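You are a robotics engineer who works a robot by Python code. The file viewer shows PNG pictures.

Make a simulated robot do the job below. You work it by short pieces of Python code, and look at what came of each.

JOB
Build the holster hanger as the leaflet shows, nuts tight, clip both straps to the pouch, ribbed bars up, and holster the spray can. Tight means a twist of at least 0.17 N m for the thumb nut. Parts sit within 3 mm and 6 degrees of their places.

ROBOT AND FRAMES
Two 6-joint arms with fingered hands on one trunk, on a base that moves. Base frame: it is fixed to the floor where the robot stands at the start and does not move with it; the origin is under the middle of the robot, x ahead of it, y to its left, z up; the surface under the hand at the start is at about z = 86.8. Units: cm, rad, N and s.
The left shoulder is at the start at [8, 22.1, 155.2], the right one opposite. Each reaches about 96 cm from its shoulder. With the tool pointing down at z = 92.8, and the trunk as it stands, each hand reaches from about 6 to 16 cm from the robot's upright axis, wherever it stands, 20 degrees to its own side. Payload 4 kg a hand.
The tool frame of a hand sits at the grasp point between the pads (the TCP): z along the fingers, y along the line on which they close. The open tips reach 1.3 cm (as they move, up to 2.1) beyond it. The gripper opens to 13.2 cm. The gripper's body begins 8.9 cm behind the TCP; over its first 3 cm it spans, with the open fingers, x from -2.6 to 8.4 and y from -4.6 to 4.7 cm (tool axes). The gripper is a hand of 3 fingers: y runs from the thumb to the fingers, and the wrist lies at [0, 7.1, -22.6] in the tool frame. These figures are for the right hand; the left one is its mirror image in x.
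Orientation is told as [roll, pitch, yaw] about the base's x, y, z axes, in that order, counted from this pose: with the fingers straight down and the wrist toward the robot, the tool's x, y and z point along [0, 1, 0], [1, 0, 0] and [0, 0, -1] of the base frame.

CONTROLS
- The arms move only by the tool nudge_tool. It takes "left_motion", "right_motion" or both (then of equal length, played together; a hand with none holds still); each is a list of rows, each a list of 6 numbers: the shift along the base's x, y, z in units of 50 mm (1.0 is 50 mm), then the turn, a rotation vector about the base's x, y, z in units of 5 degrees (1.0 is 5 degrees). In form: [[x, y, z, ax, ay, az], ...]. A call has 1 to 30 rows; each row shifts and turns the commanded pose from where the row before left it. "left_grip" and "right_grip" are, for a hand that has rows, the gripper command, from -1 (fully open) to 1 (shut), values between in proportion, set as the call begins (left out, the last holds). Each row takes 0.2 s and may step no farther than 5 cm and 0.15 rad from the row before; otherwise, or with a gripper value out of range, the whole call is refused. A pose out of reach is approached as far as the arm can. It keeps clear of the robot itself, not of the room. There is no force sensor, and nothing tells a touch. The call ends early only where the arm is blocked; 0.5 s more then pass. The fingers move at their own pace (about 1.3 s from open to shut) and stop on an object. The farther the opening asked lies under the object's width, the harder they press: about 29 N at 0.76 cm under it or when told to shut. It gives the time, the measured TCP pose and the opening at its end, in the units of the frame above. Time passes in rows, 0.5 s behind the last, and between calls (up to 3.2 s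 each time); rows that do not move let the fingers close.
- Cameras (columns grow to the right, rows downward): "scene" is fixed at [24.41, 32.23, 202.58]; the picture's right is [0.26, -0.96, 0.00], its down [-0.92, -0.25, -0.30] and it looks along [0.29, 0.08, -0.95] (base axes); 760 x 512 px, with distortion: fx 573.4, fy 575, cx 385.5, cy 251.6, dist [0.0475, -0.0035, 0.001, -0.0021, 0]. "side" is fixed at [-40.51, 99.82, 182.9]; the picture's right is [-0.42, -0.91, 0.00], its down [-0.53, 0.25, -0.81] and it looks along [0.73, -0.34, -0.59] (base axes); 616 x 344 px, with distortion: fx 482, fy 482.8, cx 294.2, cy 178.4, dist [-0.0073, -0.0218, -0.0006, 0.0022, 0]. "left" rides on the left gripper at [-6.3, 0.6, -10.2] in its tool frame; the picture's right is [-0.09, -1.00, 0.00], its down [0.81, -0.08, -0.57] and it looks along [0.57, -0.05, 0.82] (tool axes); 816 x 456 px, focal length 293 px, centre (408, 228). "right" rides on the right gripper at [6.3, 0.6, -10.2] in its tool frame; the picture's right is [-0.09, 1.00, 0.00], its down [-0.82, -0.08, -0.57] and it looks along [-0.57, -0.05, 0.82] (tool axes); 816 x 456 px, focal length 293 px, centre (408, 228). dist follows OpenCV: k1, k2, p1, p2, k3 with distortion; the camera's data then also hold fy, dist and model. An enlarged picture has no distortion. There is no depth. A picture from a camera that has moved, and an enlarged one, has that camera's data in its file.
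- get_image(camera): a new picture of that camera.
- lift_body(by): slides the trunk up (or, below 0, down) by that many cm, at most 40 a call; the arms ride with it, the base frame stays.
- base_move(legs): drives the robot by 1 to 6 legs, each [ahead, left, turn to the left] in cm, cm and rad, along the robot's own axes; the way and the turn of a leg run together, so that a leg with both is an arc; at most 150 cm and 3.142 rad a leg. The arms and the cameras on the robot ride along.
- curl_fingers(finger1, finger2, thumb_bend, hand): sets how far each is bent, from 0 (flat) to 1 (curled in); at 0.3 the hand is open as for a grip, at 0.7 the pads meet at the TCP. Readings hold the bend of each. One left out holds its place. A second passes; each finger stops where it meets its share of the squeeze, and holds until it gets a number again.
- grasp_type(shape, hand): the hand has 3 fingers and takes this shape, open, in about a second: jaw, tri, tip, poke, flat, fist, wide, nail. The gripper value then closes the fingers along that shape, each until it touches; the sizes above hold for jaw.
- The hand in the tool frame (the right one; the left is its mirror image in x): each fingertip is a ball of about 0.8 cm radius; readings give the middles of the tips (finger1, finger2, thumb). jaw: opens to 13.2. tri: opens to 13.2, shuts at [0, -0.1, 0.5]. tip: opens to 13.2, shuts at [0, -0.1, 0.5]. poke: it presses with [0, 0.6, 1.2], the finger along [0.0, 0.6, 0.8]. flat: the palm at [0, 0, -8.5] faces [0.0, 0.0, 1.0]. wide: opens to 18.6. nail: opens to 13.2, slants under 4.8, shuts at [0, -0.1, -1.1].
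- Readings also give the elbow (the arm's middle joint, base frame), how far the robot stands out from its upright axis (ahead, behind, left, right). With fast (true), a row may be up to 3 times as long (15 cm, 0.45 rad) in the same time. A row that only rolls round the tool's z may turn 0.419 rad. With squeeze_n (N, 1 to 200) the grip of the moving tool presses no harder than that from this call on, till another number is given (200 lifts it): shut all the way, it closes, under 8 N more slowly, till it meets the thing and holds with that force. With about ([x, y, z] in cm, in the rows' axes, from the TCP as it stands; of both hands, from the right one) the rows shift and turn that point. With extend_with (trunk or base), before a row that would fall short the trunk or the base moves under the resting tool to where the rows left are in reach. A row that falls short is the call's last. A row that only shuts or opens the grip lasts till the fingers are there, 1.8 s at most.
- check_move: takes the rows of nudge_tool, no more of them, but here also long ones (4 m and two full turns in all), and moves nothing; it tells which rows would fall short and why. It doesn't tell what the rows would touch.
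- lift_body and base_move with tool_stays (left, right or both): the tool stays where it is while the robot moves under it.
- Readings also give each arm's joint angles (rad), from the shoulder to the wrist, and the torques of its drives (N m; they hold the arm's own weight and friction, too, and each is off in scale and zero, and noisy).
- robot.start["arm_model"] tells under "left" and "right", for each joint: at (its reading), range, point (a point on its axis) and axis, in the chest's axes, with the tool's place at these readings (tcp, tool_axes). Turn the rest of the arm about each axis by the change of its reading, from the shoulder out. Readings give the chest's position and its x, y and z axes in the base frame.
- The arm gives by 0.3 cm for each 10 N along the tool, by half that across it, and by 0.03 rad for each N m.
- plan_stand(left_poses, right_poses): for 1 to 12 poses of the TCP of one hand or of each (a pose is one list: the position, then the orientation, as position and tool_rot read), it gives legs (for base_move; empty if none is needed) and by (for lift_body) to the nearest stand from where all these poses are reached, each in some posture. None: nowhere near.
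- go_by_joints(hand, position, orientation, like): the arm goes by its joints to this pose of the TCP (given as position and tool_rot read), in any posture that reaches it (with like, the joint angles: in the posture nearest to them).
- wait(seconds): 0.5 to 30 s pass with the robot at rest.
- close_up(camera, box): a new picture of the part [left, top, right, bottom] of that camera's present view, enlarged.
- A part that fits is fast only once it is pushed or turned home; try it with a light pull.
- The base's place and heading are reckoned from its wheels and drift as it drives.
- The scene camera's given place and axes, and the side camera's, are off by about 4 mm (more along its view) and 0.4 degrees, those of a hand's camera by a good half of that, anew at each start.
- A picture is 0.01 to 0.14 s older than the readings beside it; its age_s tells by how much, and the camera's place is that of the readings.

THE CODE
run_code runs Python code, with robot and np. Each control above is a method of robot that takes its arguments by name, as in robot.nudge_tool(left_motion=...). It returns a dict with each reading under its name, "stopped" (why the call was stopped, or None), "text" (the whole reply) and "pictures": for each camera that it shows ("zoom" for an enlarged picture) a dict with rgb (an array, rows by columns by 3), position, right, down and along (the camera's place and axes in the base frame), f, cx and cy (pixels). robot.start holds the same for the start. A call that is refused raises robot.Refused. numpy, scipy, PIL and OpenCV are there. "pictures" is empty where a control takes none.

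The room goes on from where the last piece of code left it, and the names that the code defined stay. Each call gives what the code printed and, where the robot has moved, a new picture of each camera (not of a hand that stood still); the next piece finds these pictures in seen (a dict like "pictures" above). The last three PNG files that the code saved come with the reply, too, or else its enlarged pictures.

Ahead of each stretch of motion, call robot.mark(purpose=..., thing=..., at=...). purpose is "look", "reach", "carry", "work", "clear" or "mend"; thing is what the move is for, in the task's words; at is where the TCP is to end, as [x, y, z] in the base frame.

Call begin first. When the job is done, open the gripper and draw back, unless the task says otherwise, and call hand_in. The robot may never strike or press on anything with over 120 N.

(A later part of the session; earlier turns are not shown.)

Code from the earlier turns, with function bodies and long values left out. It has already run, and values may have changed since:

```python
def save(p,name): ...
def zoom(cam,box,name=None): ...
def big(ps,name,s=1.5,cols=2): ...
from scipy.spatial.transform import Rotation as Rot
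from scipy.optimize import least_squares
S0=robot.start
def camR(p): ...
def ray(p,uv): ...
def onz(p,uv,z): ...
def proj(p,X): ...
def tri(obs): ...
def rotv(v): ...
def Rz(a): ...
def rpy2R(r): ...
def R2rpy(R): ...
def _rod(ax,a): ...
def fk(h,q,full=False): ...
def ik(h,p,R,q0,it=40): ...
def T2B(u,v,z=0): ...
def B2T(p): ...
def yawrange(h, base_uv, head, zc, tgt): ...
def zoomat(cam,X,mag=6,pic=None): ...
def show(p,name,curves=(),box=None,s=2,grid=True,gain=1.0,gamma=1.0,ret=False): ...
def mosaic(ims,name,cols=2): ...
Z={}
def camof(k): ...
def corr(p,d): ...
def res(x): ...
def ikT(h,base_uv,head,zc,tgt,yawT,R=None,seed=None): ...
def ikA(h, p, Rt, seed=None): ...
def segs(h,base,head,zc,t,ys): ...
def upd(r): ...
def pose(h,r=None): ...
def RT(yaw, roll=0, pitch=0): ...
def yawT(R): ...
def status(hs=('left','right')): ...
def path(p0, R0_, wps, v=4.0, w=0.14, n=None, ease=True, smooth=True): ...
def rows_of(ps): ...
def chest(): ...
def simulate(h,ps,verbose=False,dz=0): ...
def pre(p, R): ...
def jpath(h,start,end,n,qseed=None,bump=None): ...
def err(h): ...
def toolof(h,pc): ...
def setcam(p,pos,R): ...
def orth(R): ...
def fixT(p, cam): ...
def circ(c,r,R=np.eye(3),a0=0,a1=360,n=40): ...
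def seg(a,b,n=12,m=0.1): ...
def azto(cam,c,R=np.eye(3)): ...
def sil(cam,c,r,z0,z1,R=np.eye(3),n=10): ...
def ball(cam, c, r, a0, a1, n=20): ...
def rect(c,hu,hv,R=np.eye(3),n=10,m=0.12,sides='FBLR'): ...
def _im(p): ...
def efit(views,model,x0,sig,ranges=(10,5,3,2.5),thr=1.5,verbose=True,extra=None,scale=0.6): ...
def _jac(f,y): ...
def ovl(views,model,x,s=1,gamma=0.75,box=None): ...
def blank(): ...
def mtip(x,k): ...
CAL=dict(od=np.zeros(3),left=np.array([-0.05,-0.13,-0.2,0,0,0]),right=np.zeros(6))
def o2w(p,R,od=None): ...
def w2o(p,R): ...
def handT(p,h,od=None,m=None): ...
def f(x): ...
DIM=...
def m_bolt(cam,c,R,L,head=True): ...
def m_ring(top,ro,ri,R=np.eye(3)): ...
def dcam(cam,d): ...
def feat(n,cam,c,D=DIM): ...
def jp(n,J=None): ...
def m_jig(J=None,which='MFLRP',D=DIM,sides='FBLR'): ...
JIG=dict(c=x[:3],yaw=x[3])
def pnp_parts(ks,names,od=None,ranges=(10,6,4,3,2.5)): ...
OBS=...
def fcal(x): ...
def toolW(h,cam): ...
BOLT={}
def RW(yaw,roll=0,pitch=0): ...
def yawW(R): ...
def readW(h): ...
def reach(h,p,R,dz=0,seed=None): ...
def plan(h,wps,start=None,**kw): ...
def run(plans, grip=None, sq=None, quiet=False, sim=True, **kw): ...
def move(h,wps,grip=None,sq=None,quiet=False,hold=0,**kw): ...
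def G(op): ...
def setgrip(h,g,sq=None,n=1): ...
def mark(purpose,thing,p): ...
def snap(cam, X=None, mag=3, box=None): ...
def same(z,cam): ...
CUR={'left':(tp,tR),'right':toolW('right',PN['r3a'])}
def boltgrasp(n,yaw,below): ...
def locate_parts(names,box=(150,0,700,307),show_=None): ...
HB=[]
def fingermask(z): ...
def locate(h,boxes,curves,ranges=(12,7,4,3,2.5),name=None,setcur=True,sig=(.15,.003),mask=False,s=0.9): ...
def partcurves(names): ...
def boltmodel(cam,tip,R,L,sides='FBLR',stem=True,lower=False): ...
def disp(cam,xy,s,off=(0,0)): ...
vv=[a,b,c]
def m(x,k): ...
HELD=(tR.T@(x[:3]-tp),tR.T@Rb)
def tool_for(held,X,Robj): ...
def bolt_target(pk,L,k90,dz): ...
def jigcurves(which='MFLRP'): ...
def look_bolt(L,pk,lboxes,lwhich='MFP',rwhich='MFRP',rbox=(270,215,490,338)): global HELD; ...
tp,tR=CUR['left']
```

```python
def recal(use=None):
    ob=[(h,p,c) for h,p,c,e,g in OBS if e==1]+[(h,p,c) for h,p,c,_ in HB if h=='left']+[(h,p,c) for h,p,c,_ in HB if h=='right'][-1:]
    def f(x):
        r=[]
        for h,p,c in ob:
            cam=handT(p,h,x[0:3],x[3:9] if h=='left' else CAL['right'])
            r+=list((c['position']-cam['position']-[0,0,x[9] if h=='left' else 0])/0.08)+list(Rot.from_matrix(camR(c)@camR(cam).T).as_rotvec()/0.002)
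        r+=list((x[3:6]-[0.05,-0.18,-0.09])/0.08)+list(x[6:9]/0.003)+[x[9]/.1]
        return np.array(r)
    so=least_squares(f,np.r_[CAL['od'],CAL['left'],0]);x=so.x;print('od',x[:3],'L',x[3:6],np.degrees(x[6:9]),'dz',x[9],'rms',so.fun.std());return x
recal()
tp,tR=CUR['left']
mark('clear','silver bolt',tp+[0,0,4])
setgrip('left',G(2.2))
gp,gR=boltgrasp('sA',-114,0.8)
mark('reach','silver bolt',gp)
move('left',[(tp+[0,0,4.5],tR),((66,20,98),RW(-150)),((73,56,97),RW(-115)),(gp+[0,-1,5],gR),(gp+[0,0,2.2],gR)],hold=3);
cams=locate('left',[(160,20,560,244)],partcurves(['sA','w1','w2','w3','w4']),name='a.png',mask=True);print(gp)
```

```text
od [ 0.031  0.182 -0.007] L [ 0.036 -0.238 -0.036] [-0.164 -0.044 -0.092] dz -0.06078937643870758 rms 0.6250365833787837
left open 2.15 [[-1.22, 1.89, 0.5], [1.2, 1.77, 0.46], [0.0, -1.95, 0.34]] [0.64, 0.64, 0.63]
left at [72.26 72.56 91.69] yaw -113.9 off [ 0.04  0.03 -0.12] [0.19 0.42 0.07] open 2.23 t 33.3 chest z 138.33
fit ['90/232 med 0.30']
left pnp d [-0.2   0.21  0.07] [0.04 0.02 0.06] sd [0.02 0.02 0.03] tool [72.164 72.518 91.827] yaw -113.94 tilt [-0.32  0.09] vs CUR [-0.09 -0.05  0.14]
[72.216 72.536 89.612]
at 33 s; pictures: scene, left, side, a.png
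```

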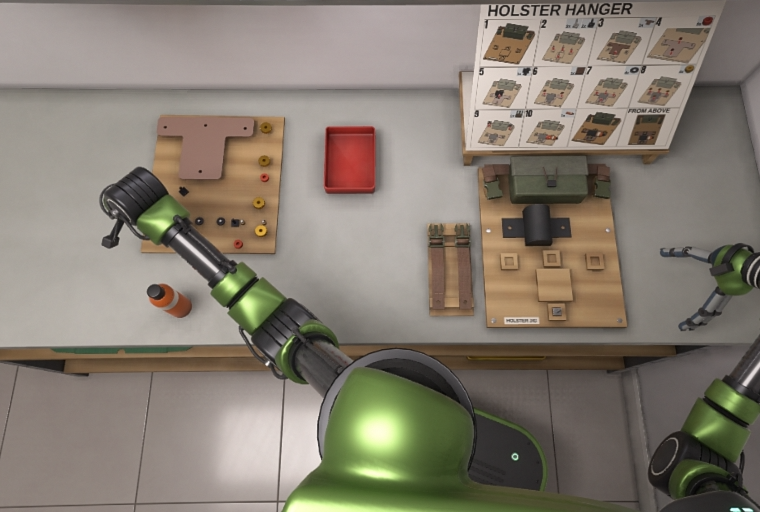

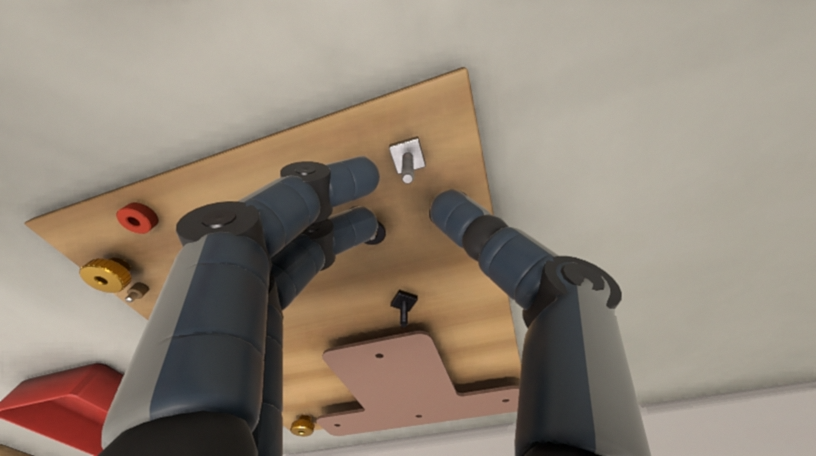

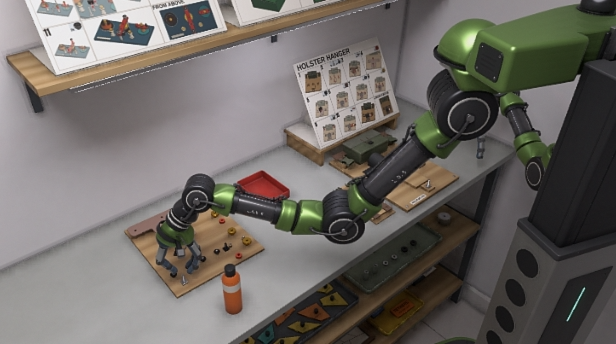

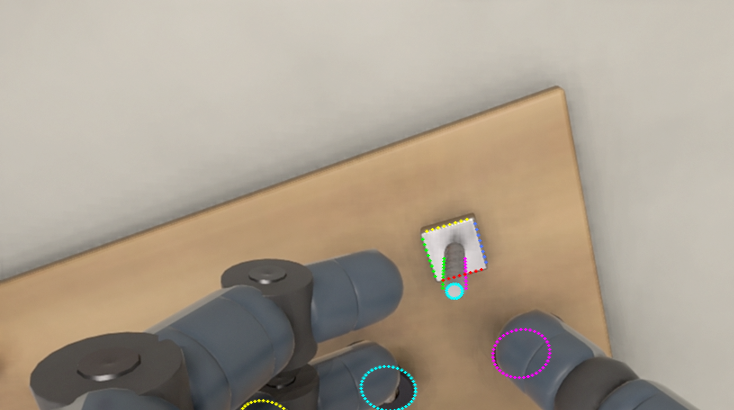

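```python
DIM['hh']=0.47
cams=locate('left',[(60,100,468,328),(250,250,610,451)],partcurves(['sA','sp1','n1','bA','TF','TM','TR','TL','n4']),name='a.png',mask=True);print(gp)
```

```text
fit ['208/392 med 0.42', '186/392 med 0.29']
left pnp d [-0.15  0.2  -0.19] [-0.05 -0.14  0.05] sd [0.01 0.01 0.01] tool [72.248 72.488 91.579] yaw -113.94 tilt [-0.17  0.  ] vs CUR [ 0.08 -0.03 -0.25]
[72.216 72.536 89.612]
at 33 s; pictures: a.png
```

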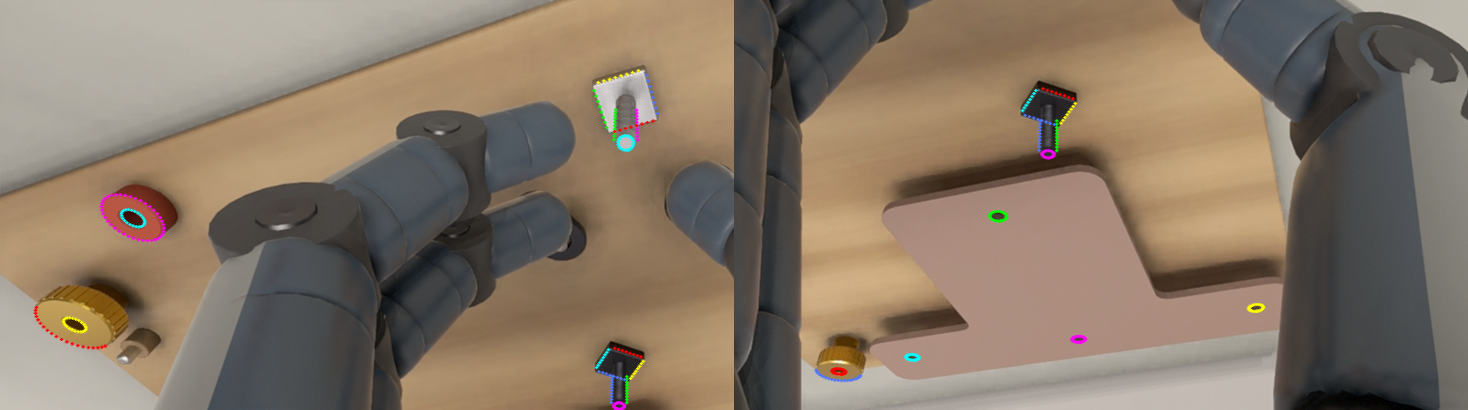

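```python
def pinch_bolt(n,gp,gR,boxes,names,tol=.12):
    move('left',[(gp,gR)],n=3,hold=2)
    locate('left',boxes,partcurves(names),mask=True)
    tp,tR=CUR['left'];d=tR.T@(BOLT[n]['tip']-tp);print('stem in tool',d)
    if not(abs(d[0]+.6)<tol and abs(d[1]+.03)<tol): return False
    setgrip('left',1,sq=6,n=1)
    return True
def see_held(n,boxes,names,guess=None):
    global HELD,vv
    cl=locate('left',boxes,partcurves(names),mask=True)[0];tp,tR=CUR['left']
    a=snap('side',tp,6);b=same(snap('left',tp+tR@[-.6,0,1.5],4.5),cl);c=snap('scene',tp,6);b['mask']=fingermask(b);vv=[a,b,c]
    mosaic([show(a,None,s=3,box=(220,110,400,260),gamma=.8,grid=False),show(b,None,s=1,gamma=.8,grid=False),show(c,None,s=2.5,box=(280,170,480,350),gamma=.8,grid=False)],'a.png',3)
bx=[(60,100,468,328),(250,250,610,451)];nm=['sp1','n1','bA','TF','TM','TR','TL','n4']
if pinch_bolt('sA',gp,gR,bx,nm+['sA']):
    mark('carry','silver bolt',jp('M')+[0,0,2.4])
    tp,tR=CUR['left'];move('left',[(tp+[0,0,3],tR)],n=4,hold=1)
    see_held('sA',bx,nm)
```

```text
left at [72.31 72.58 89.9 ] yaw -114.0 off [0.1  0.04 0.29] [ 0.1  -0.05 -0.05] open 2.23 t 34.4 chest z 138.33
fit ['157/392 med 0.47', '150/392 med 0.19']
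left pnp d [-0.23  0.06 -0.1 ] [-0.13 -0.16 -0.  ] sd [0.   0.   0.01] tool [72.2   72.549 89.743] yaw -113.91 tilt [ 0.21 -0.03] vs CUR [-0.02  0.01  0.13]
stem in tool [-0.579 -0.026 -0.17 ]
left open 0.0 [[-1.16, 0.74, 0.42], [1.14, 0.29, 0.43], [-0.04, -0.73, 0.27]] [0.7, 0.72, 0.71]
left at [72.2 72.7 92.8] yaw -114.0 off [0.   0.16 0.06] [ 0.13  0.16 -0.13] open 0.0 t 37.4 chest z 138.33
fit ['163/320 med 0.37', '185/320 med 0.37']
left pnp d [-0.2   0.09 -0.25] [-0.07 -0.19  0.03] sd [0.01 0.01 0.01] tool [72.044 72.728 92.718] yaw -113.91 tilt [ 0.26 -0.08] vs CUR [-0.16  0.18 -0.03]
at 37 s; pictures: scene, left, side
```

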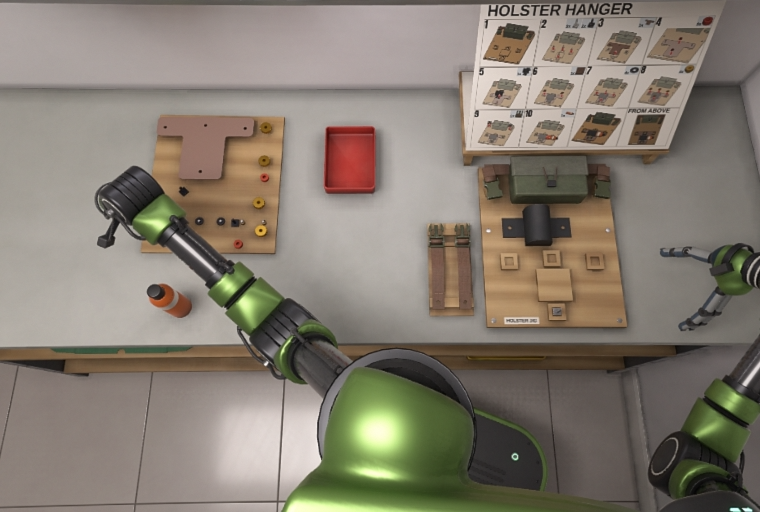

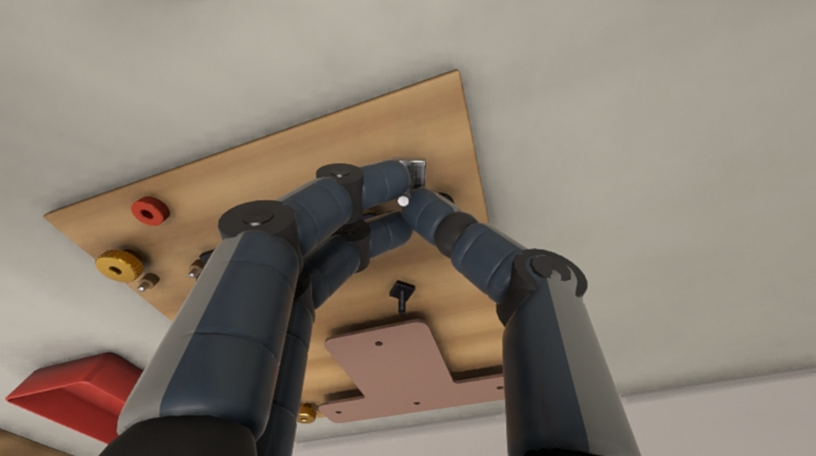

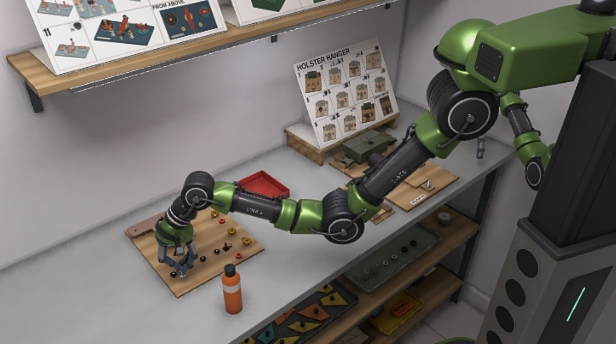

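```python
HELD0=HELD
def fit_held(L,held0,use=(0,1)):
    global HELD
    tp,tR=CUR['left'];tip=tp+tR@held0[0];Rb0=tR@held0[1];v=[vv[k] for k in use]
    def m(x,k): return v[k],boltmodel(v[k],x[:3],rotv(x[3:])@Rb0,L,lower=use[k]==0)
    x,s=efit(v,m,np.r_[tip,0,0,0],[.1]*3+[.05,.05,.1],ranges=(10,7,5,3,2.5));Rb=rotv(x[3:])@Rb0
    print('d',x[:3]-tip,np.degrees(x[3:]),'axis',Rb[:,2],'yaw',np.degrees(np.arctan2(Rb[1,0],Rb[0,0])))
    HELD=(tR.T@(x[:3]-tp),tR.T@Rb);mosaic(ovl(v,m,x,s=2,box='auto'),'b.png',3)
fit_held(3.12,(HELD0[0]+[0,0,.1],HELD0[1]))
```

```text
fit ['68/112 med 0.39', '41/92 med 0.39']
d [-0.038 -0.02   0.075] [-0.007 -0.911 -1.738] axis [-0.1   -0.048  0.994] yaw -19.3757930012449
at 37 s; pictures: b.png
```

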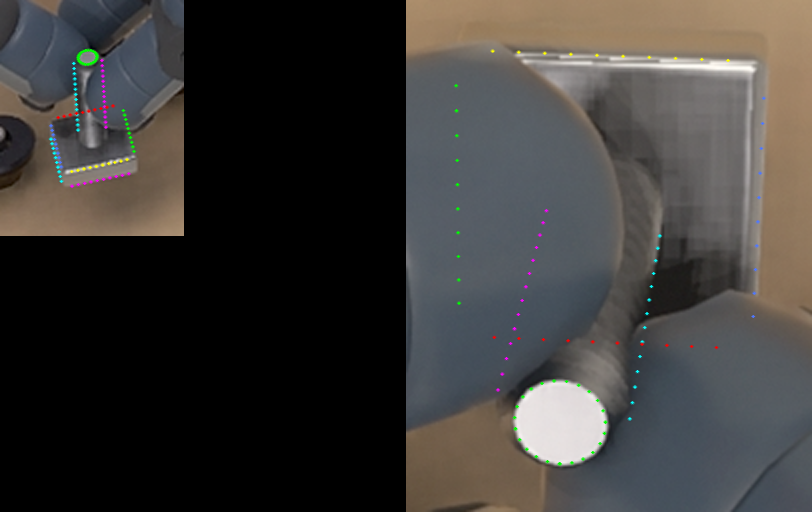

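```python
def onplane(cam,uv,p0,n):
    o,d=ray(cam,uv);return o+d*((np.array(p0)-o)@n)/(d@np.array(n,float))
sj2=fixT(Z['sd_j2'],'side');sj3=fixT(Z['sc_j3'],'scene')
for a_,b_ in(((1012,709),(586,923)),((1161,626),(837,921)),((758,563),None)):
    print(tri([(sj2,disp(0,a_,2.5)),(sj3,disp(0,b_,2))]) if b_ else onz(sj2,disp(0,a_,2.5),87.2))
for xy in[(1022,640),(1045,580),(1085,540),(1130,512),(1160,520),(1169,555)]: print(onplane(sj2,disp(0,xy,2.5),(69.6,0,0),(1,0,0)))
# finger outline in the tool frame, from the right camera's side view while the first bolt was set
h,raw,cr,_=[x for x in HB if x[0]=='right'][-1];h,raw,cl,_=[x for x in HB if x[0]=='left'][6];tp,tR=toolW('left',cl);print(tp)
full=same(S0['pictures']['right'],cr)
zz=snap('right',jp('M')+[3,0,2],4);show(same(zz,cr),'a.png',s=1.2,gamma=.7)
```

```text
(array([69.551, -4.074, 87.323]), [0.012, 0.012])
(array([69.589, -9.351, 87.26 ]), [0.025, 0.025])
[77.452 -4.173 87.2  ]
[69.6   -4.174 89.175]
[69.6   -4.718 90.591]
[69.6   -6.002 91.126]
[69.6   -7.549 91.224]
[69.6   -8.743 90.485]
[69.6   -9.298 89.269]
[55.507 -9.854 90.472]
at 37 s; pictures: a.png
```

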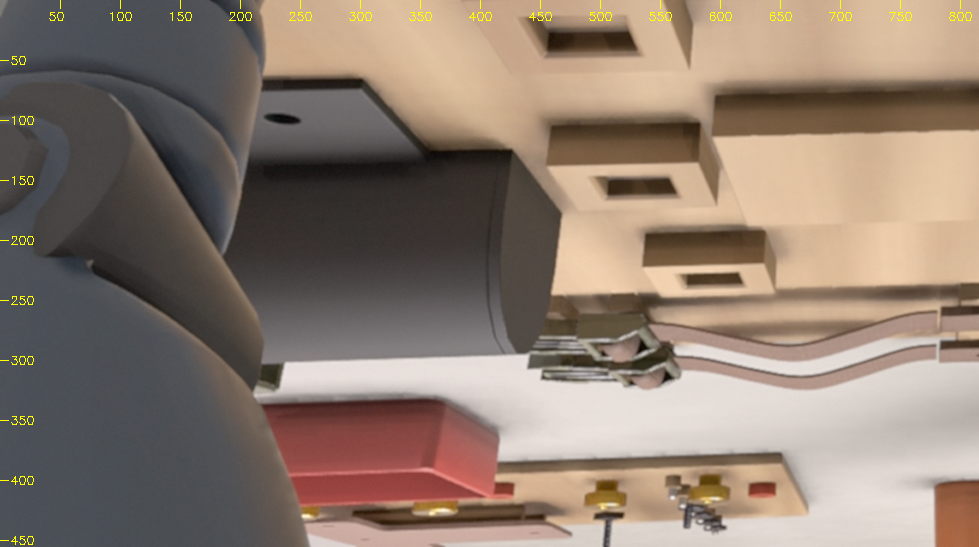

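```python
def carry_bolt(pk,L,k90,first):
    hp,hR=bolt_target(pk,L,k90,0.45);print(hp,yawW(hR),reach('left',hp,hR))
    mark('carry','bolt',hp-[0,0,0.9])
    move('left',first+[((68,24,97),RW(-142)),(hp+[0,4,5.5],Rz(.1)@hR),(hp+[0,0,3],hR),(hp,hR)],v=4,hold=3)
carry_bolt('M',3.12,-1,[((73,58,96.5),RW(-118))])
bot,Rb=look_bolt(3.12,'M',[(130,70,510,282)],lwhich='MFP',rwhich='MFRP')
```

```text
[66.672 -9.761 91.404] 175.56355958900636 mg 0.41 elbq 1.75 q6 -1.59 q7 -2.48
left at [66.69 -9.99 91.93] yaw 175.6 off [ 0.02 -0.23  0.53] [0.3  0.09 0.06] open 0.0 t 43.5 chest z 138.34
fit ['108/144 med 0.15']
left pnp d [-0.   -0.01 -0.05] [-0.07 -0.    0.08] sd [0.02 0.02 0.02] tool [ 66.772 -10.034  91.806] yaw 175.65 tilt [-4.58  4.32] vs CUR [ 0.08 -0.04 -0.12]
fit ['166/184 med 0.23']
right pnp d [-0.06 -0.05 -0.1 ] [-0.07 -0.02 -0.03] sd [0.02 0.02 0.02] tool [ 59.19  -31.868  92.058] yaw -172.23 tilt [-3.34 23.8 ] vs CUR [ 0.01 -0.05  0.02]
fit ['30/92 med 0.59', '46/112 med 1.06']
shift in hand [ 0.017 -0.02  -0.042] [-0.483  0.107  0.414] 
bottom - pocket [ 0.107 -0.316  0.811] axis [0.003 0.007 1.   ] yaw 0.4894825361203061
at 44 s; pictures: scene, left, side, a.png
```

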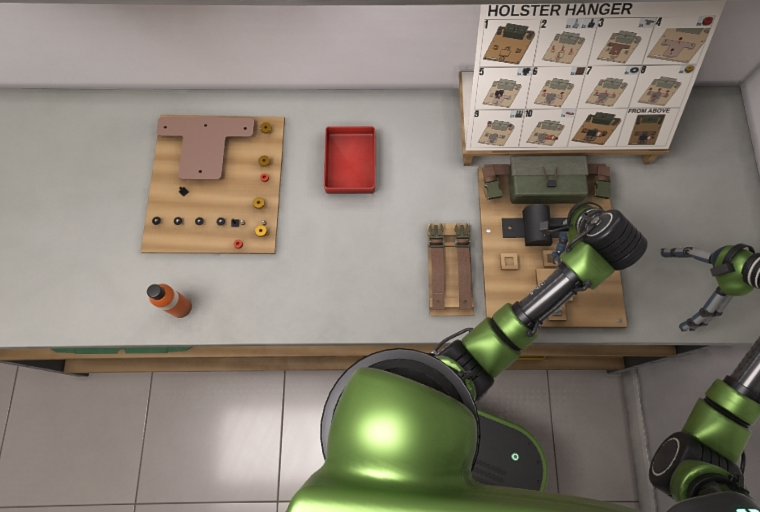

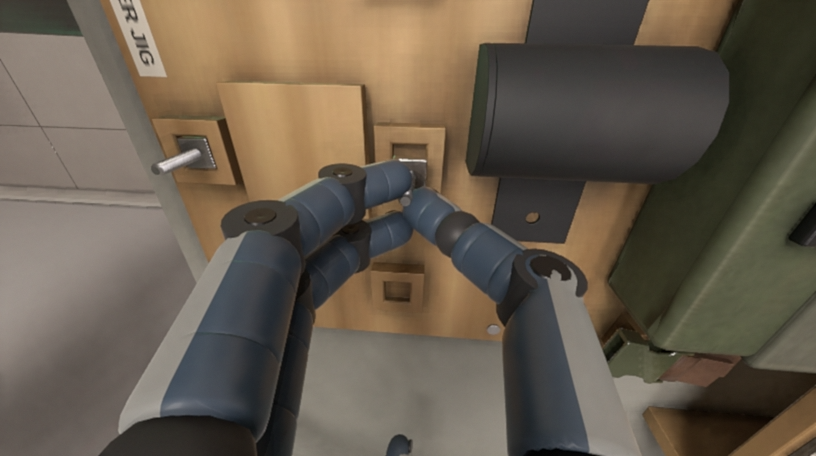

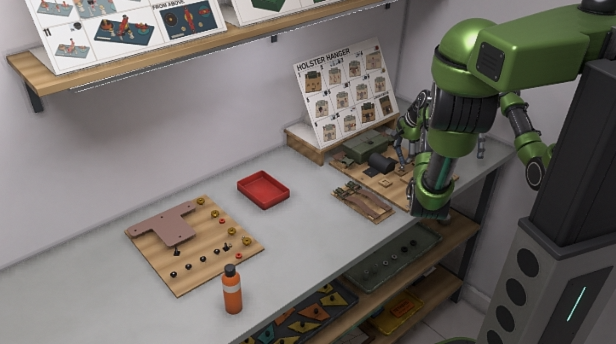

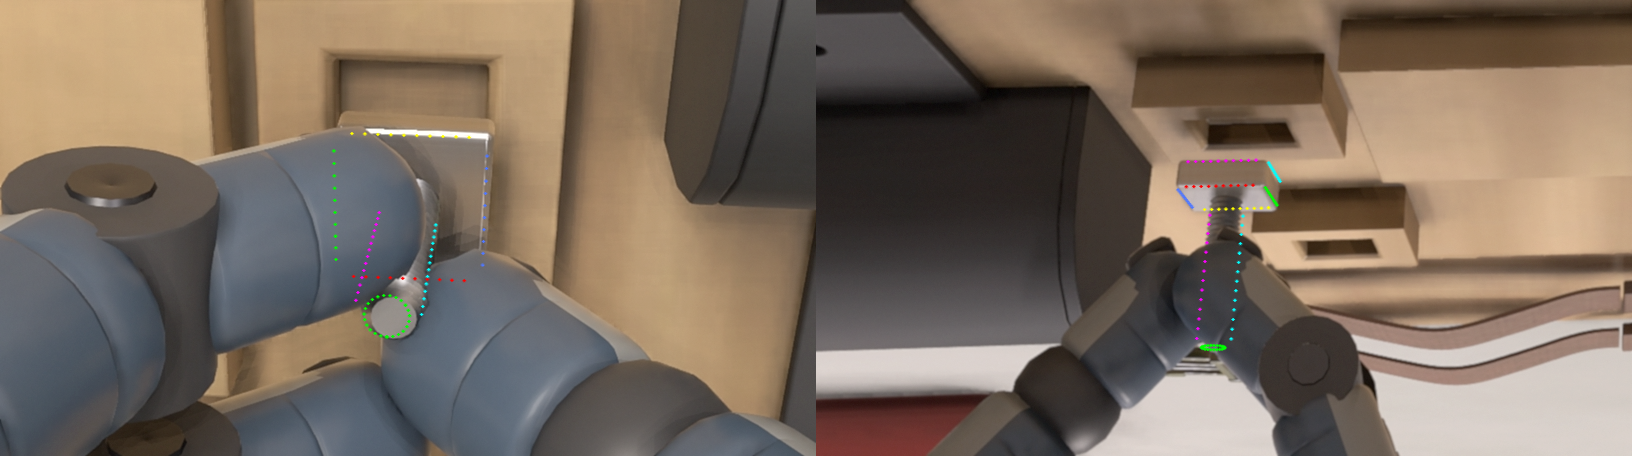

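```python
CMDW={h:CUR[h] for h in CUR};TRK=[]
_run=run
def run(plans,*a,**k):
    for h,(ps,po) in plans.items():
        CMDW[h]=(CMDW[h][0]+ps[-1][0]-ps[0][0],ps[-1][1]@ps[0][1].T@CMDW[h][1])
    return _run(plans,*a,**k)
_locate=locate
def locate(h,*a,**k):
    c=_locate(h,*a,**k)
    if h=='left':
        d=CUR[h][0]-CMDW[h][0];e=np.degrees(Rot.from_matrix(CUR[h][1]@CMDW[h][1].T).as_rotvec());TRK.append((CUR[h][0],d,e));print('   actual-cmd',d.round(2),e.round(2))
    return c
def seat_bolt(L,pk,lb,**kw):
    global bot,Rb
    for it in range(3):
        d=bot-jp(pk);tp,tR=CUR['left']
        if np.hypot(*d[:2])<0.13 and d[2]<0.6:
            move('left',[(tp-d*[1,1,0]-[0,0,max(d[2]-0.05,0)],tR),(tp-d+[0,0,-0.45],tR)],n=3,hold=1);bot,Rb=look_bolt(L,pk,lb,**kw);return
        move('left',[(tp-d+[0,0,0.2],tR)],n=2,hold=1);bot,Rb=look_bolt(L,pk,lb,**kw)
seat_bolt(3.12,'M',[(130,70,510,282)])
```

```text
left at [66.58 -9.48 91.14] yaw 175.6 off [-0.08  0.24 -0.05] [ 0.22 -0.   -0.01] open 0.0 t 44.4 chest z 138.34
fit ['104/144 med 0.18']
left pnp d [-0.01  0.01 -0.1 ] [-0.04  0.06  0.11] sd [0.02 0.02 0.02] tool [66.705 -9.686 91.025] yaw 175.64 tilt [-4.66  4.42] vs CUR [ 0.04  0.03 -0.17]
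   actual-cmd [ 0.04  0.03 -0.17] [ 0.1   0.08 -0.02]
fit ['161/184 med 0.21']
right pnp d [-0.06 -0.07 -0.09] [-0.08 -0.01 -0.03] sd [0.02 0.02 0.02] tool [ 59.186 -31.873  92.068] yaw -172.22 tilt [-3.35 23.78] vs CUR [-0.   -0.01  0.01]
fit ['34/92 med 0.28', '55/112 med 0.79']
shift in hand [0.061 0.    0.025] [ 0.287  0.687 -1.697] 
bottom - pocket [0.059 0.054 0.057] axis [ 0.017 -0.     1.   ] yaw -1.2207816660587696
left at [66.54 -9.55 90.52] yaw 175.6 off [-0.1   0.19  0.  ] [ 0.12 -0.08  0.  ] open 0.0 t 45.3 chest z 138.34
fit ['112/144 med 0.17']
left pnp d [ 0.05  0.06 -0.04] [-0.06  0.06  0.11] sd [0.01 0.02 0.02] tool [66.613 -9.726 90.474] yaw 175.64 tilt [-4.57  4.34] vs CUR [-0.03  0.01 -0.04]
   actual-cmd [ 0.01  0.05 -0.21] [ 0.02 -0.02 -0.  ]
fit ['161/184 med 0.23']
right pnp d [-0.05 -0.06 -0.1 ] [-0.08  0.   -0.01] sd [0.02 0.02 0.02] tool [ 59.191 -31.875  92.071] yaw -172.20 tilt [-3.37 23.78] vs CUR [ 0. -0.  0.]
fit ['40/92 med 0.23', '54/112 med 0.74']
shift in hand [-0.019 -0.01   0.007] [ 0.064 -1.237  0.69 ] 
bottom - pocket [ 0.02   0.004 -0.489] axis [-0.006  0.     1.   ] yaw -0.5181807715801909
at 45 s; pictures: scene, left, side, a.png
```

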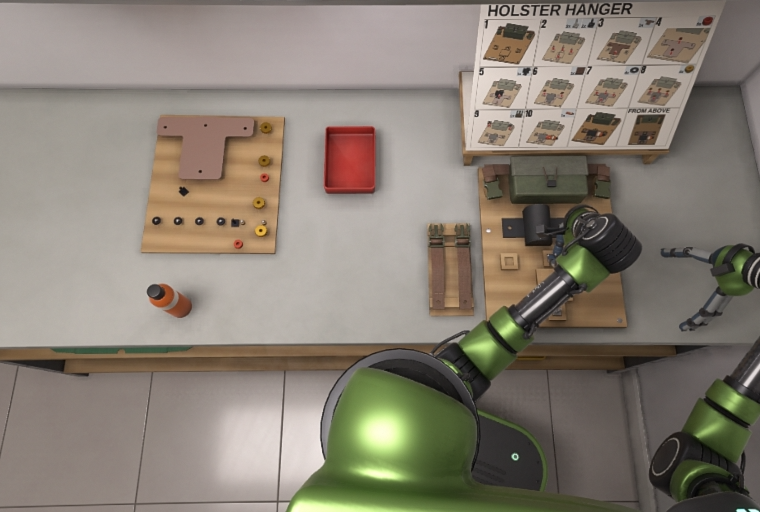

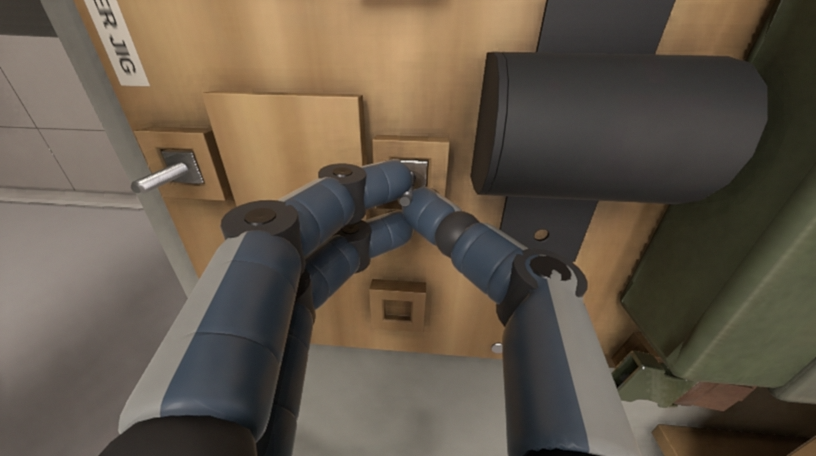

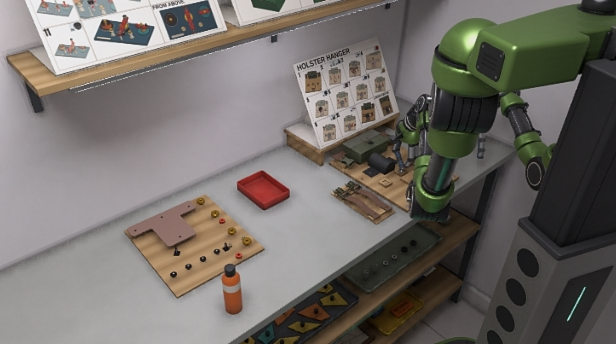

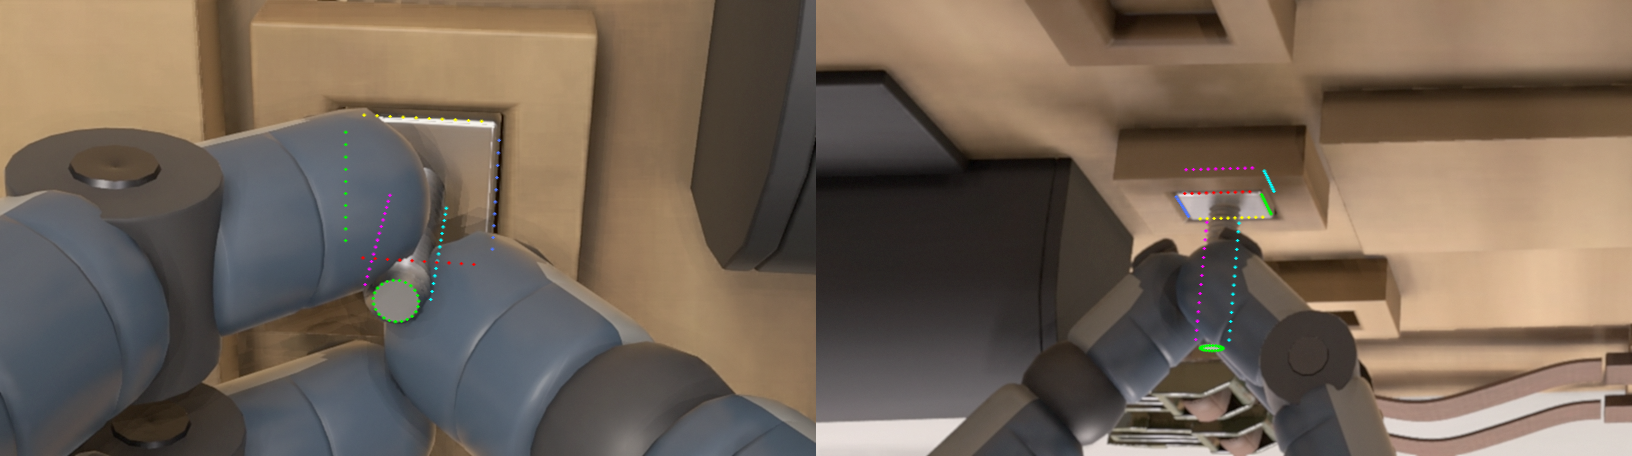

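```python
def leave_to(gp,gR,thing,mid=((67,22,98),-148),up=4.5,pre=2.2,op=2.0,last=None):
    tp,tR=CUR['left']
    mark('clear','part just set',tp+[0,0,up])
    setgrip('left',G(op))
    mark('reach',thing,gp)
    move('left',[(tp+[0,0,up],tR),(mid[0],RW(mid[1])),(gp+[-1,-4,6],Rz(-.05)@gR),(gp+[0,0,pre+2],gR),(gp+[0,0,pre],gR)],hold=3,grip=last)
gp,gR=boltgrasp('bA',-122,0.6);print(reach('left',gp,gR),reach('left',jp('R')+[0,0,2],RW(-152)))
leave_to(gp,gR,'black bolt')
```

```text
mg 0.24 elbq 1.01 q6 -1.02 q7 -2.76 mg 0.24 elbq 1.44 q6 -1.77 q7 -1.82
left open 1.99 [[-1.2, 1.77, 0.52], [1.23, 1.65, 0.5], [-0.01, -1.81, 0.4]] [0.64, 0.64, 0.64]
left at [82.7  68.99 91.35] yaw -122.5 off [-0.04  0.35  0.04] [ 0.24  0.05 -0.53] open 2.05 t 53.0 chest z 138.44
at 53 s; pictures: scene, left, side
```

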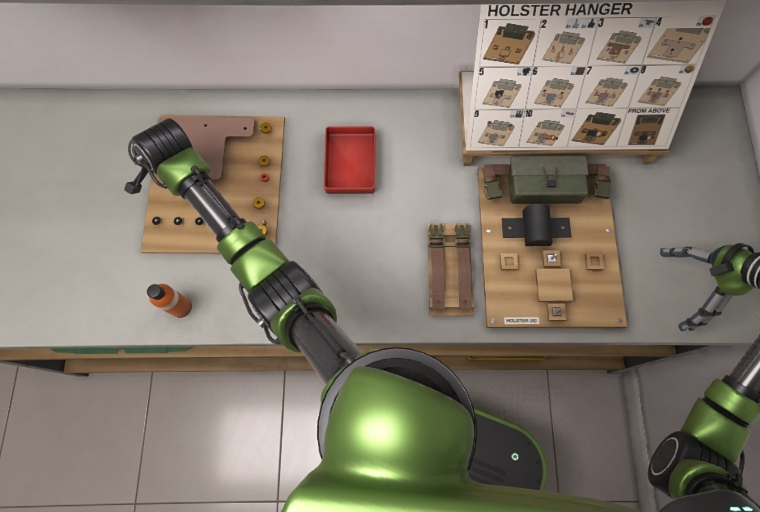

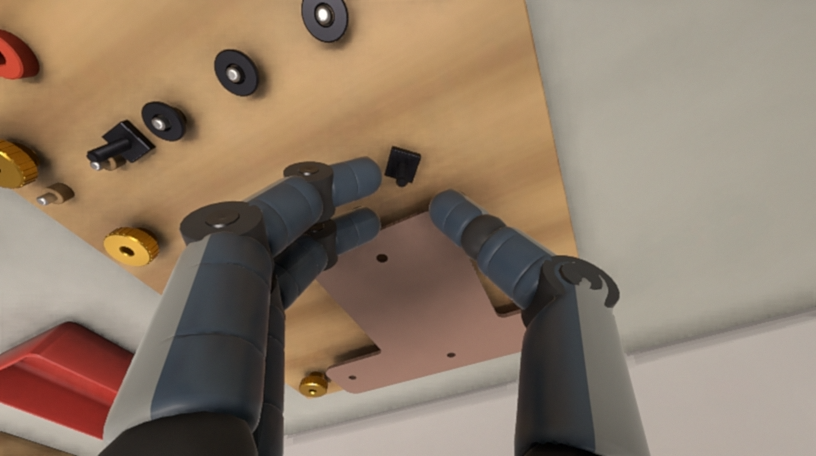

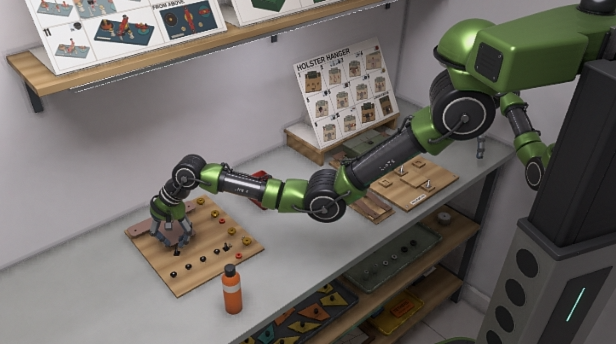

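```python
bx=[(70,0,478,228),(90,200,498,428)];nm=['w1','w2','w3','n2','TF','TM','TR','n4']
locate('left',bx,partcurves(nm+['bA']),mask=True);print(gp)
def pick_bolt(n,L):
    ok=pinch_bolt(n,gp,gR,bx,nm+[n])
    if not ok:
        move('left',[(gp,gR)],n=1,hold=1);locate('left',bx,partcurves(nm+[n]),mask=True);tp,tR=CUR['left'];d=tR.T@(BOLT[n]['tip']-tp);print('stem in tool',d)
        if not(abs(d[0]+.6)<.13 and abs(d[1]+.03)<.13): return
        setgrip('left',1,sq=6)
    mark('carry','black bolt',gp+[0,0,3]);tp,tR=CUR['left'];Rb0=tR.T@Rz(BOLT[n]['yaw']-np.radians(16))
    move('left',[(tp+[0,0,3],tR)],n=4,hold=1);see_held(n,bx,nm)
    ax=HELD0[1][:,2];fit_held(L,(np.array([-.68,.08,-.15]),rotv(np.cross(Rb0[:,2],ax))@Rb0))
pick_bolt('bA',2.42)
```

```text
fit ['112/352 med 0.28', '140/352 med 0.24']
left pnp d [-0.16  0.11 -0.13] [-0.19 -0.01  0.11] sd [0.01 0.   0.01] tool [82.541 69.001 91.276] yaw -122.44 tilt [-0.01 -0.04] vs CUR [-0.16  0.01 -0.07]
   actual-cmd [-0.19  0.41 -0.24] [-0.02  0.02 -0.44]
[82.741 68.642 89.106]
left at [82.98 68.55 89.23] yaw -122.0 off [ 0.24 -0.1   0.12] [0.16 0.37 0.04] open 2.05 t 54.1 chest z 138.44
fit ['107/352 med 0.26', '120/352 med 0.31']
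left pnp d [-0.19  0.13 -0.18] [-0.28 -0.14  0.05] sd [0.   0.   0.01] tool [82.859 68.581 89.068] yaw -121.96 tilt [-0.1  -0.07] vs CUR [ 0.12 -0.06 -0.04]
   actual-cmd [-0.08  0.35 -0.28] [-0.08  0.12 -0.4 ]
stem in tool [-0.732 -0.019 -0.137]
left at [82.92 68.63 89.2 ] yaw -122.0 off [ 0.18 -0.02  0.09] [0.16 0.37 0.04] open 2.05 t 54.7 chest z 138.44
fit ['107/352 med 0.26', '123/352 med 0.28']
left pnp d [-0.15  0.12 -0.3 ] [-0.16 -0.1   0.  ] sd [0. 0. 0.] tool [82.799 68.624 89.039] yaw -121.96 tilt [-0.08 -0.07] vs CUR [ 0.06 -0.02 -0.07]
   actual-cmd [-0.02  0.33 -0.35] [-0.16  0.2  -0.36]
stem in tool [-0.659 -0.014 -0.166]
left open 0.0 [[-1.19, 0.69, 0.57], [1.2, 0.37, 0.39], [0.04, -0.86, 0.3]] [0.7, 0.72, 0.72]
left at [82.86 68.56 92.18] yaw -122.0 off [ 0.06 -0.06  0.14] [0.24 0.29 0.  ] open 0.0 t 57.4 chest z 138.44
fit ['60/280 med 0.17', '113/280 med 0.25']
left pnp d [-0.11  0.13 -0.25] [-0.11  0.02  0.04] sd [0.01 0.01 0.01] tool [82.767 68.528 92.07 ] yaw -121.98 tilt [-0.12  0.01] vs CUR [-0.03 -0.1   0.03]
   actual-cmd [-0.05  0.23 -0.32] [-0.07  0.24 -0.38]
fit ['54/112 med 1.05', '32/92 med 0.39']
d [ 0.073 -0.026 -0.041] [ 0.352 -2.311  2.212] axis [-0.121 -0.051  0.991] yaw 32.22435664893476
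at 57 s; pictures: scene, left, side, b.png
```

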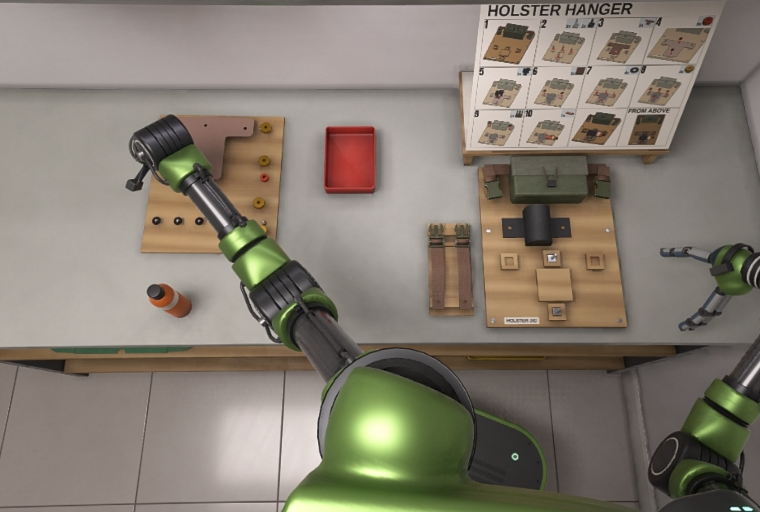

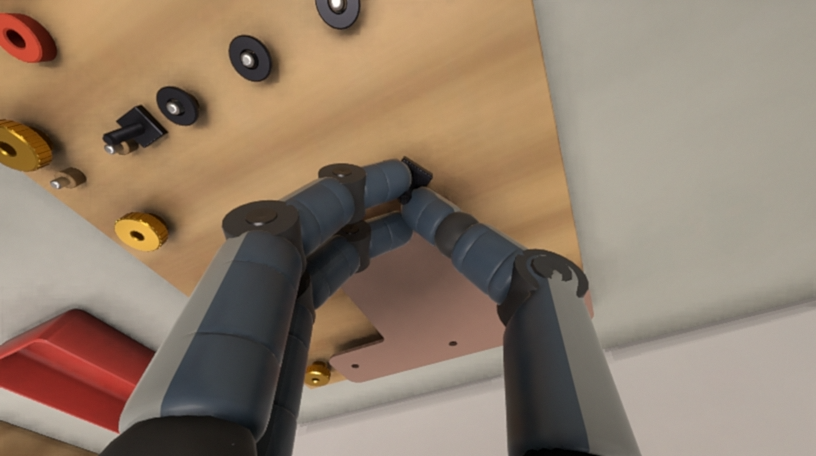

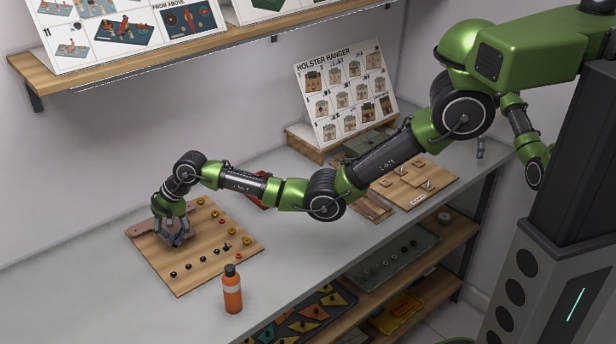

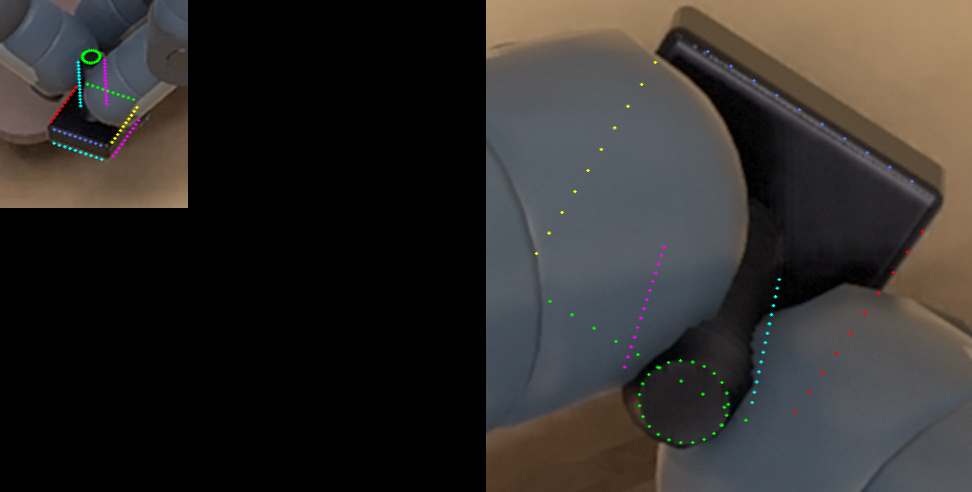

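```python
def bias_at(p):
    P=np.array([t[0] for t in TRK]);w=np.exp(-np.linalg.norm(P-p,axis=1)/4)*np.linspace(.5,1,len(P));w/=w.sum()
    return w@np.array([t[1] for t in TRK]),w@np.array([t[2] for t in TRK])
def far(wps,grip=None,sq=None,hold=3,h='left',**kw):
    ps,_=plan(h,wps,**kw);b,e=bias_at(ps[-1][0])
    # where the hand would land with no correction, against where it should
    land=CMDW[h][0]+ps[-1][0]-ps[0][0]+b;c=ps[-1][0]-land
    Rl=rotv(np.radians(e))@ps[-1][1]@ps[0][1].T@CMDW[h][1];cr=Rot.from_matrix(ps[-1][1]@Rl.T).as_rotvec()
    if np.linalg.norm(c)>0.8: print('large correction',c);c*=0;cr*=0
    s=np.clip(np.linspace(-.4,1.4,len(ps)),0,1);ps=[(p+c*k,rotv(cr*k)@R) for (p,R),k in zip(ps,s)];ps+=[ps[-1]]*hold
    return run({h:(ps,[w2o(*x) for x in ps])},None if grip is None else {h:grip},sq)
def carry_bolt(pk,L,k90,first):
    hp,hR=bolt_target(pk,L,k90,0.45);print(hp,yawW(hR),reach('left',hp,hR))
    mark('carry','bolt',hp-[0,0,0.9])
    far(first+[((68,24,97),RW(-135)),(hp+[0,4,5.5],Rz(.1)@hR),(hp+[0,0,3],hR),(hp,hR)],v=4)
carry_bolt('R',2.42,0,[((79,58,96),RW(-120))])
LB=[(130,0,510,212)]
bot,Rb=look_bolt(2.42,'R',LB,lwhich='MRP',rwhich='MFRP')
```

```text
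[ 66.368 -18.433  90.919] -153.78993105082273 mg 0.21 elbq 1.35 q6 -1.80 q7 -1.90
left at [ 66.51 -18.2   90.82] yaw -154.0 off [0.21 0.04 0.02] [ 0.04 -0.26  0.18] open 0.0 t 63.9 chest z 138.34
fit ['34/144 med 0.28']
left pnp d [-0.03 -0.   -0.17] [-0.02 -0.01  0.14] sd [0.03 0.02 0.01] tool [ 66.642 -18.289  90.748] yaw -153.89 tilt [-7.38  1.1 ] vs CUR [ 0.13 -0.08 -0.07]
   actual-cmd [ 0.3   0.18 -0.37] [-0.14 -0.12 -0.09]
fit ['146/184 med 0.27']
right pnp d [-0.09 -0.12 -0.02] [ 0.01 -0.01  0.04] sd [0.03 0.02 0.03] tool [ 59.171 -31.896  92.063] yaw -172.26 tilt [-3.33 23.79] vs CUR [-0.02 -0.02 -0.01]
fit ['25/92 med 0.27', '31/112 med 0.66']
shift in hand [0.045 0.03  0.043] [-0.867  1.723  0.006] 
bottom - pocket [0.253 0.131 0.32 ] axis [0.028 0.019 0.999] yaw -0.08141913491621011
at 64 s; pictures: scene, left, side, a.png
```

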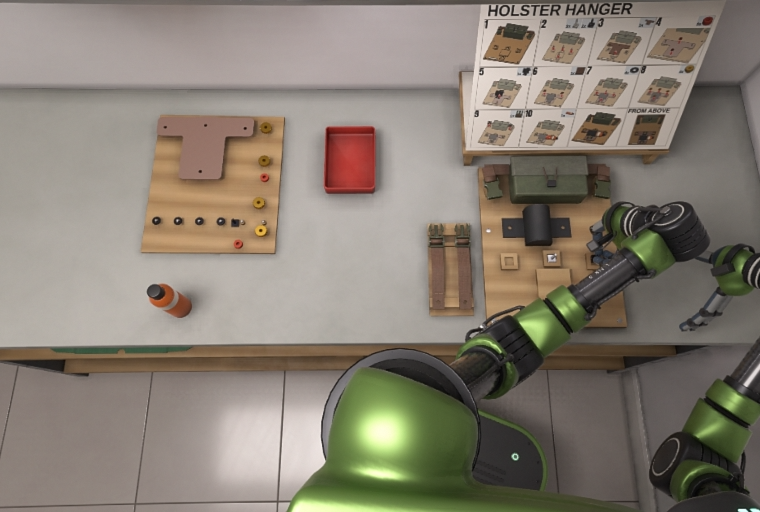

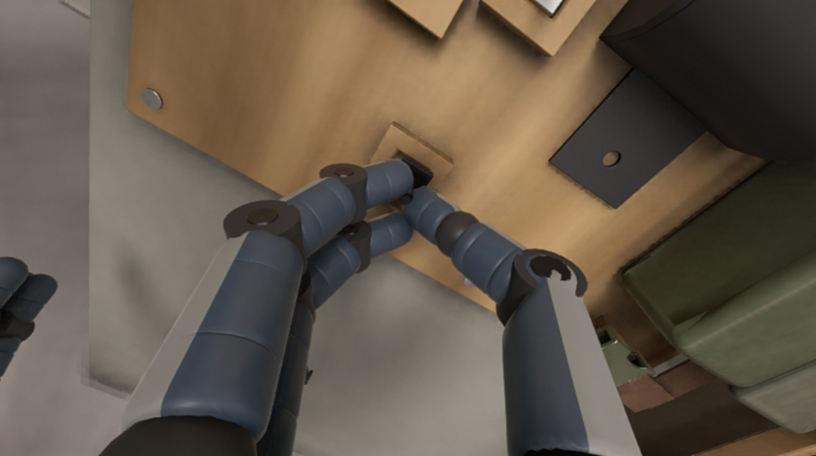

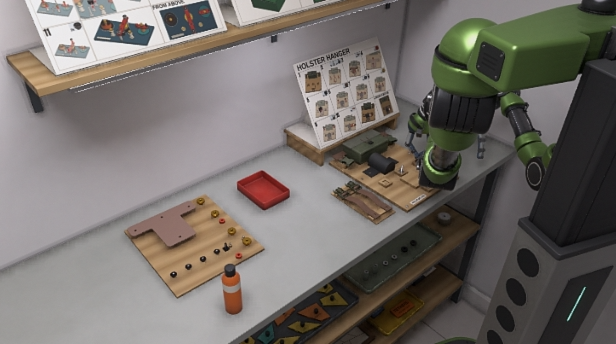

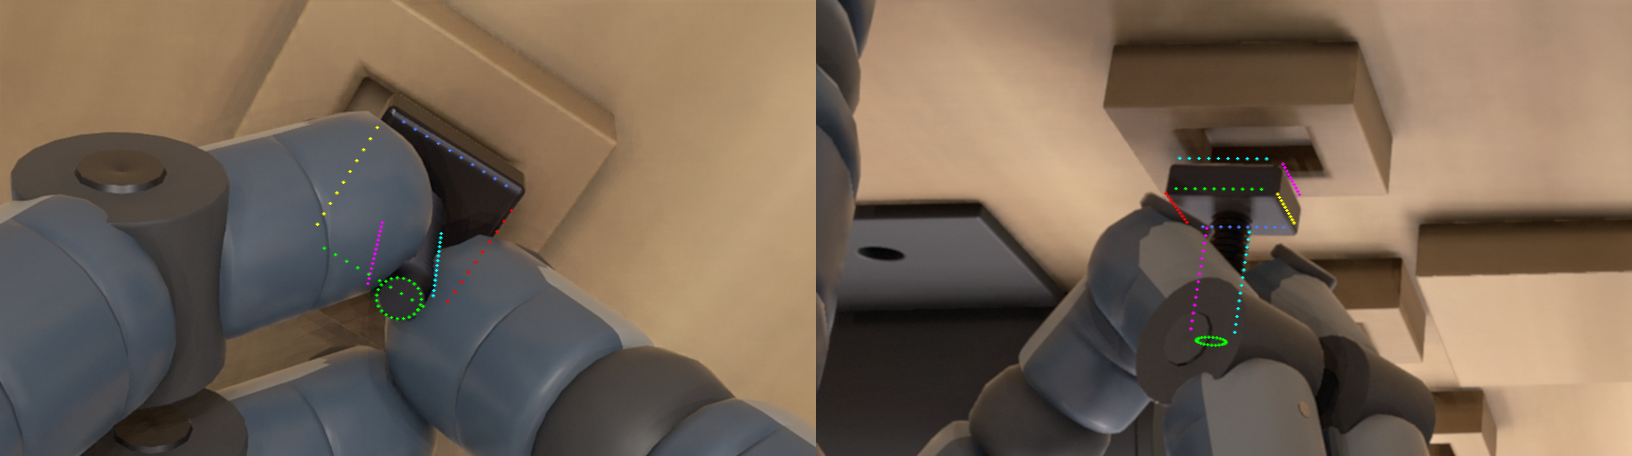

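```python
def look_bolt(L,pk,lboxes,lwhich='MFP',rwhich='MFRP',rbox=(270,215,490,338),d0=(0,0,0)):
    global HELD
    cl=locate('left',lboxes,jigcurves(lwhich),mask=True)[0]
    cr=locate('right',[rbox],jigcurves(rwhich),ranges=(5,3,2.5,2))[0]
    tp,tR=CUR['left'];tip=tp+tR@HELD[0]+d0;Rb0=tR@HELD[1]
    b=same(snap('left',tp+tR@[-.6,0,1.5],4.5),cl);b['mask']=fingermask(b);d=same(snap('right',tip-[0,0,L-1],6),cr)
    vv=[b,d]
    def m(x,k): return vv[k],boltmodel(vv[k],x[:3],rotv(x[3:])@Rb0,L,lower=k==1,stem=False)[k:]
    x,s=efit(vv,m,np.r_[tip,0,0,0],[.1]*3+[.03,.03,.05],ranges=(10,7,5,3,2.5));Rb=rotv(x[3:])@Rb0
    bot=x[:3]-Rb@[0,0,L];print('shift in hand',x[:3]-tip,np.degrees(x[3:]),'\nbottom - pocket',bot-jp(pk),'axis',Rb[:,2],'yaw',(np.degrees(np.arctan2(Rb[1,0],Rb[0,0])-JIG['yaw'])+45)%90-45)
    HELD=(tR.T@(x[:3]-tp),tR.T@Rb)
    mosaic(ovl(vv,m,x,s=.8,gamma=.8),'b.png');return bot,Rb
LB=[(280,0,660,212)]
bot,Rb=look_bolt(2.42,'R',LB,lwhich='MRP',d0=(-.02,.04,.07))
```

```text
fit ['48/144 med 0.25']
left pnp d [-0.02 -0.01 -0.16] [ 0.04 -0.03  0.07] sd [0.03 0.02 0.01] tool [ 66.641 -18.293  90.75 ] yaw -153.96 tilt [-7.36  1.17] vs CUR [-0. -0.  0.]
   actual-cmd [ 0.29  0.18 -0.36] [-0.08 -0.14 -0.16]
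fit ['148/184 med 0.29']
right pnp d [-0.09 -0.12 -0.02] [ 0.01 -0.02  0.03] sd [0.03 0.02 0.03] tool [ 59.169 -31.898  92.064] yaw -172.27 tilt [-3.32 23.79] vs CUR [-0. -0.  0.]
fit ['20/64 med 0.24', '40/60 med 0.60']
shift in hand [0.034 0.011 0.015] [ 1.066 -0.084  0.721] 
bottom - pocket [0.271 0.225 0.408] axis [ 0.026 -0.001  1.   ] yaw 0.5949392530877944
at 64 s; pictures: a.png, b.png
```

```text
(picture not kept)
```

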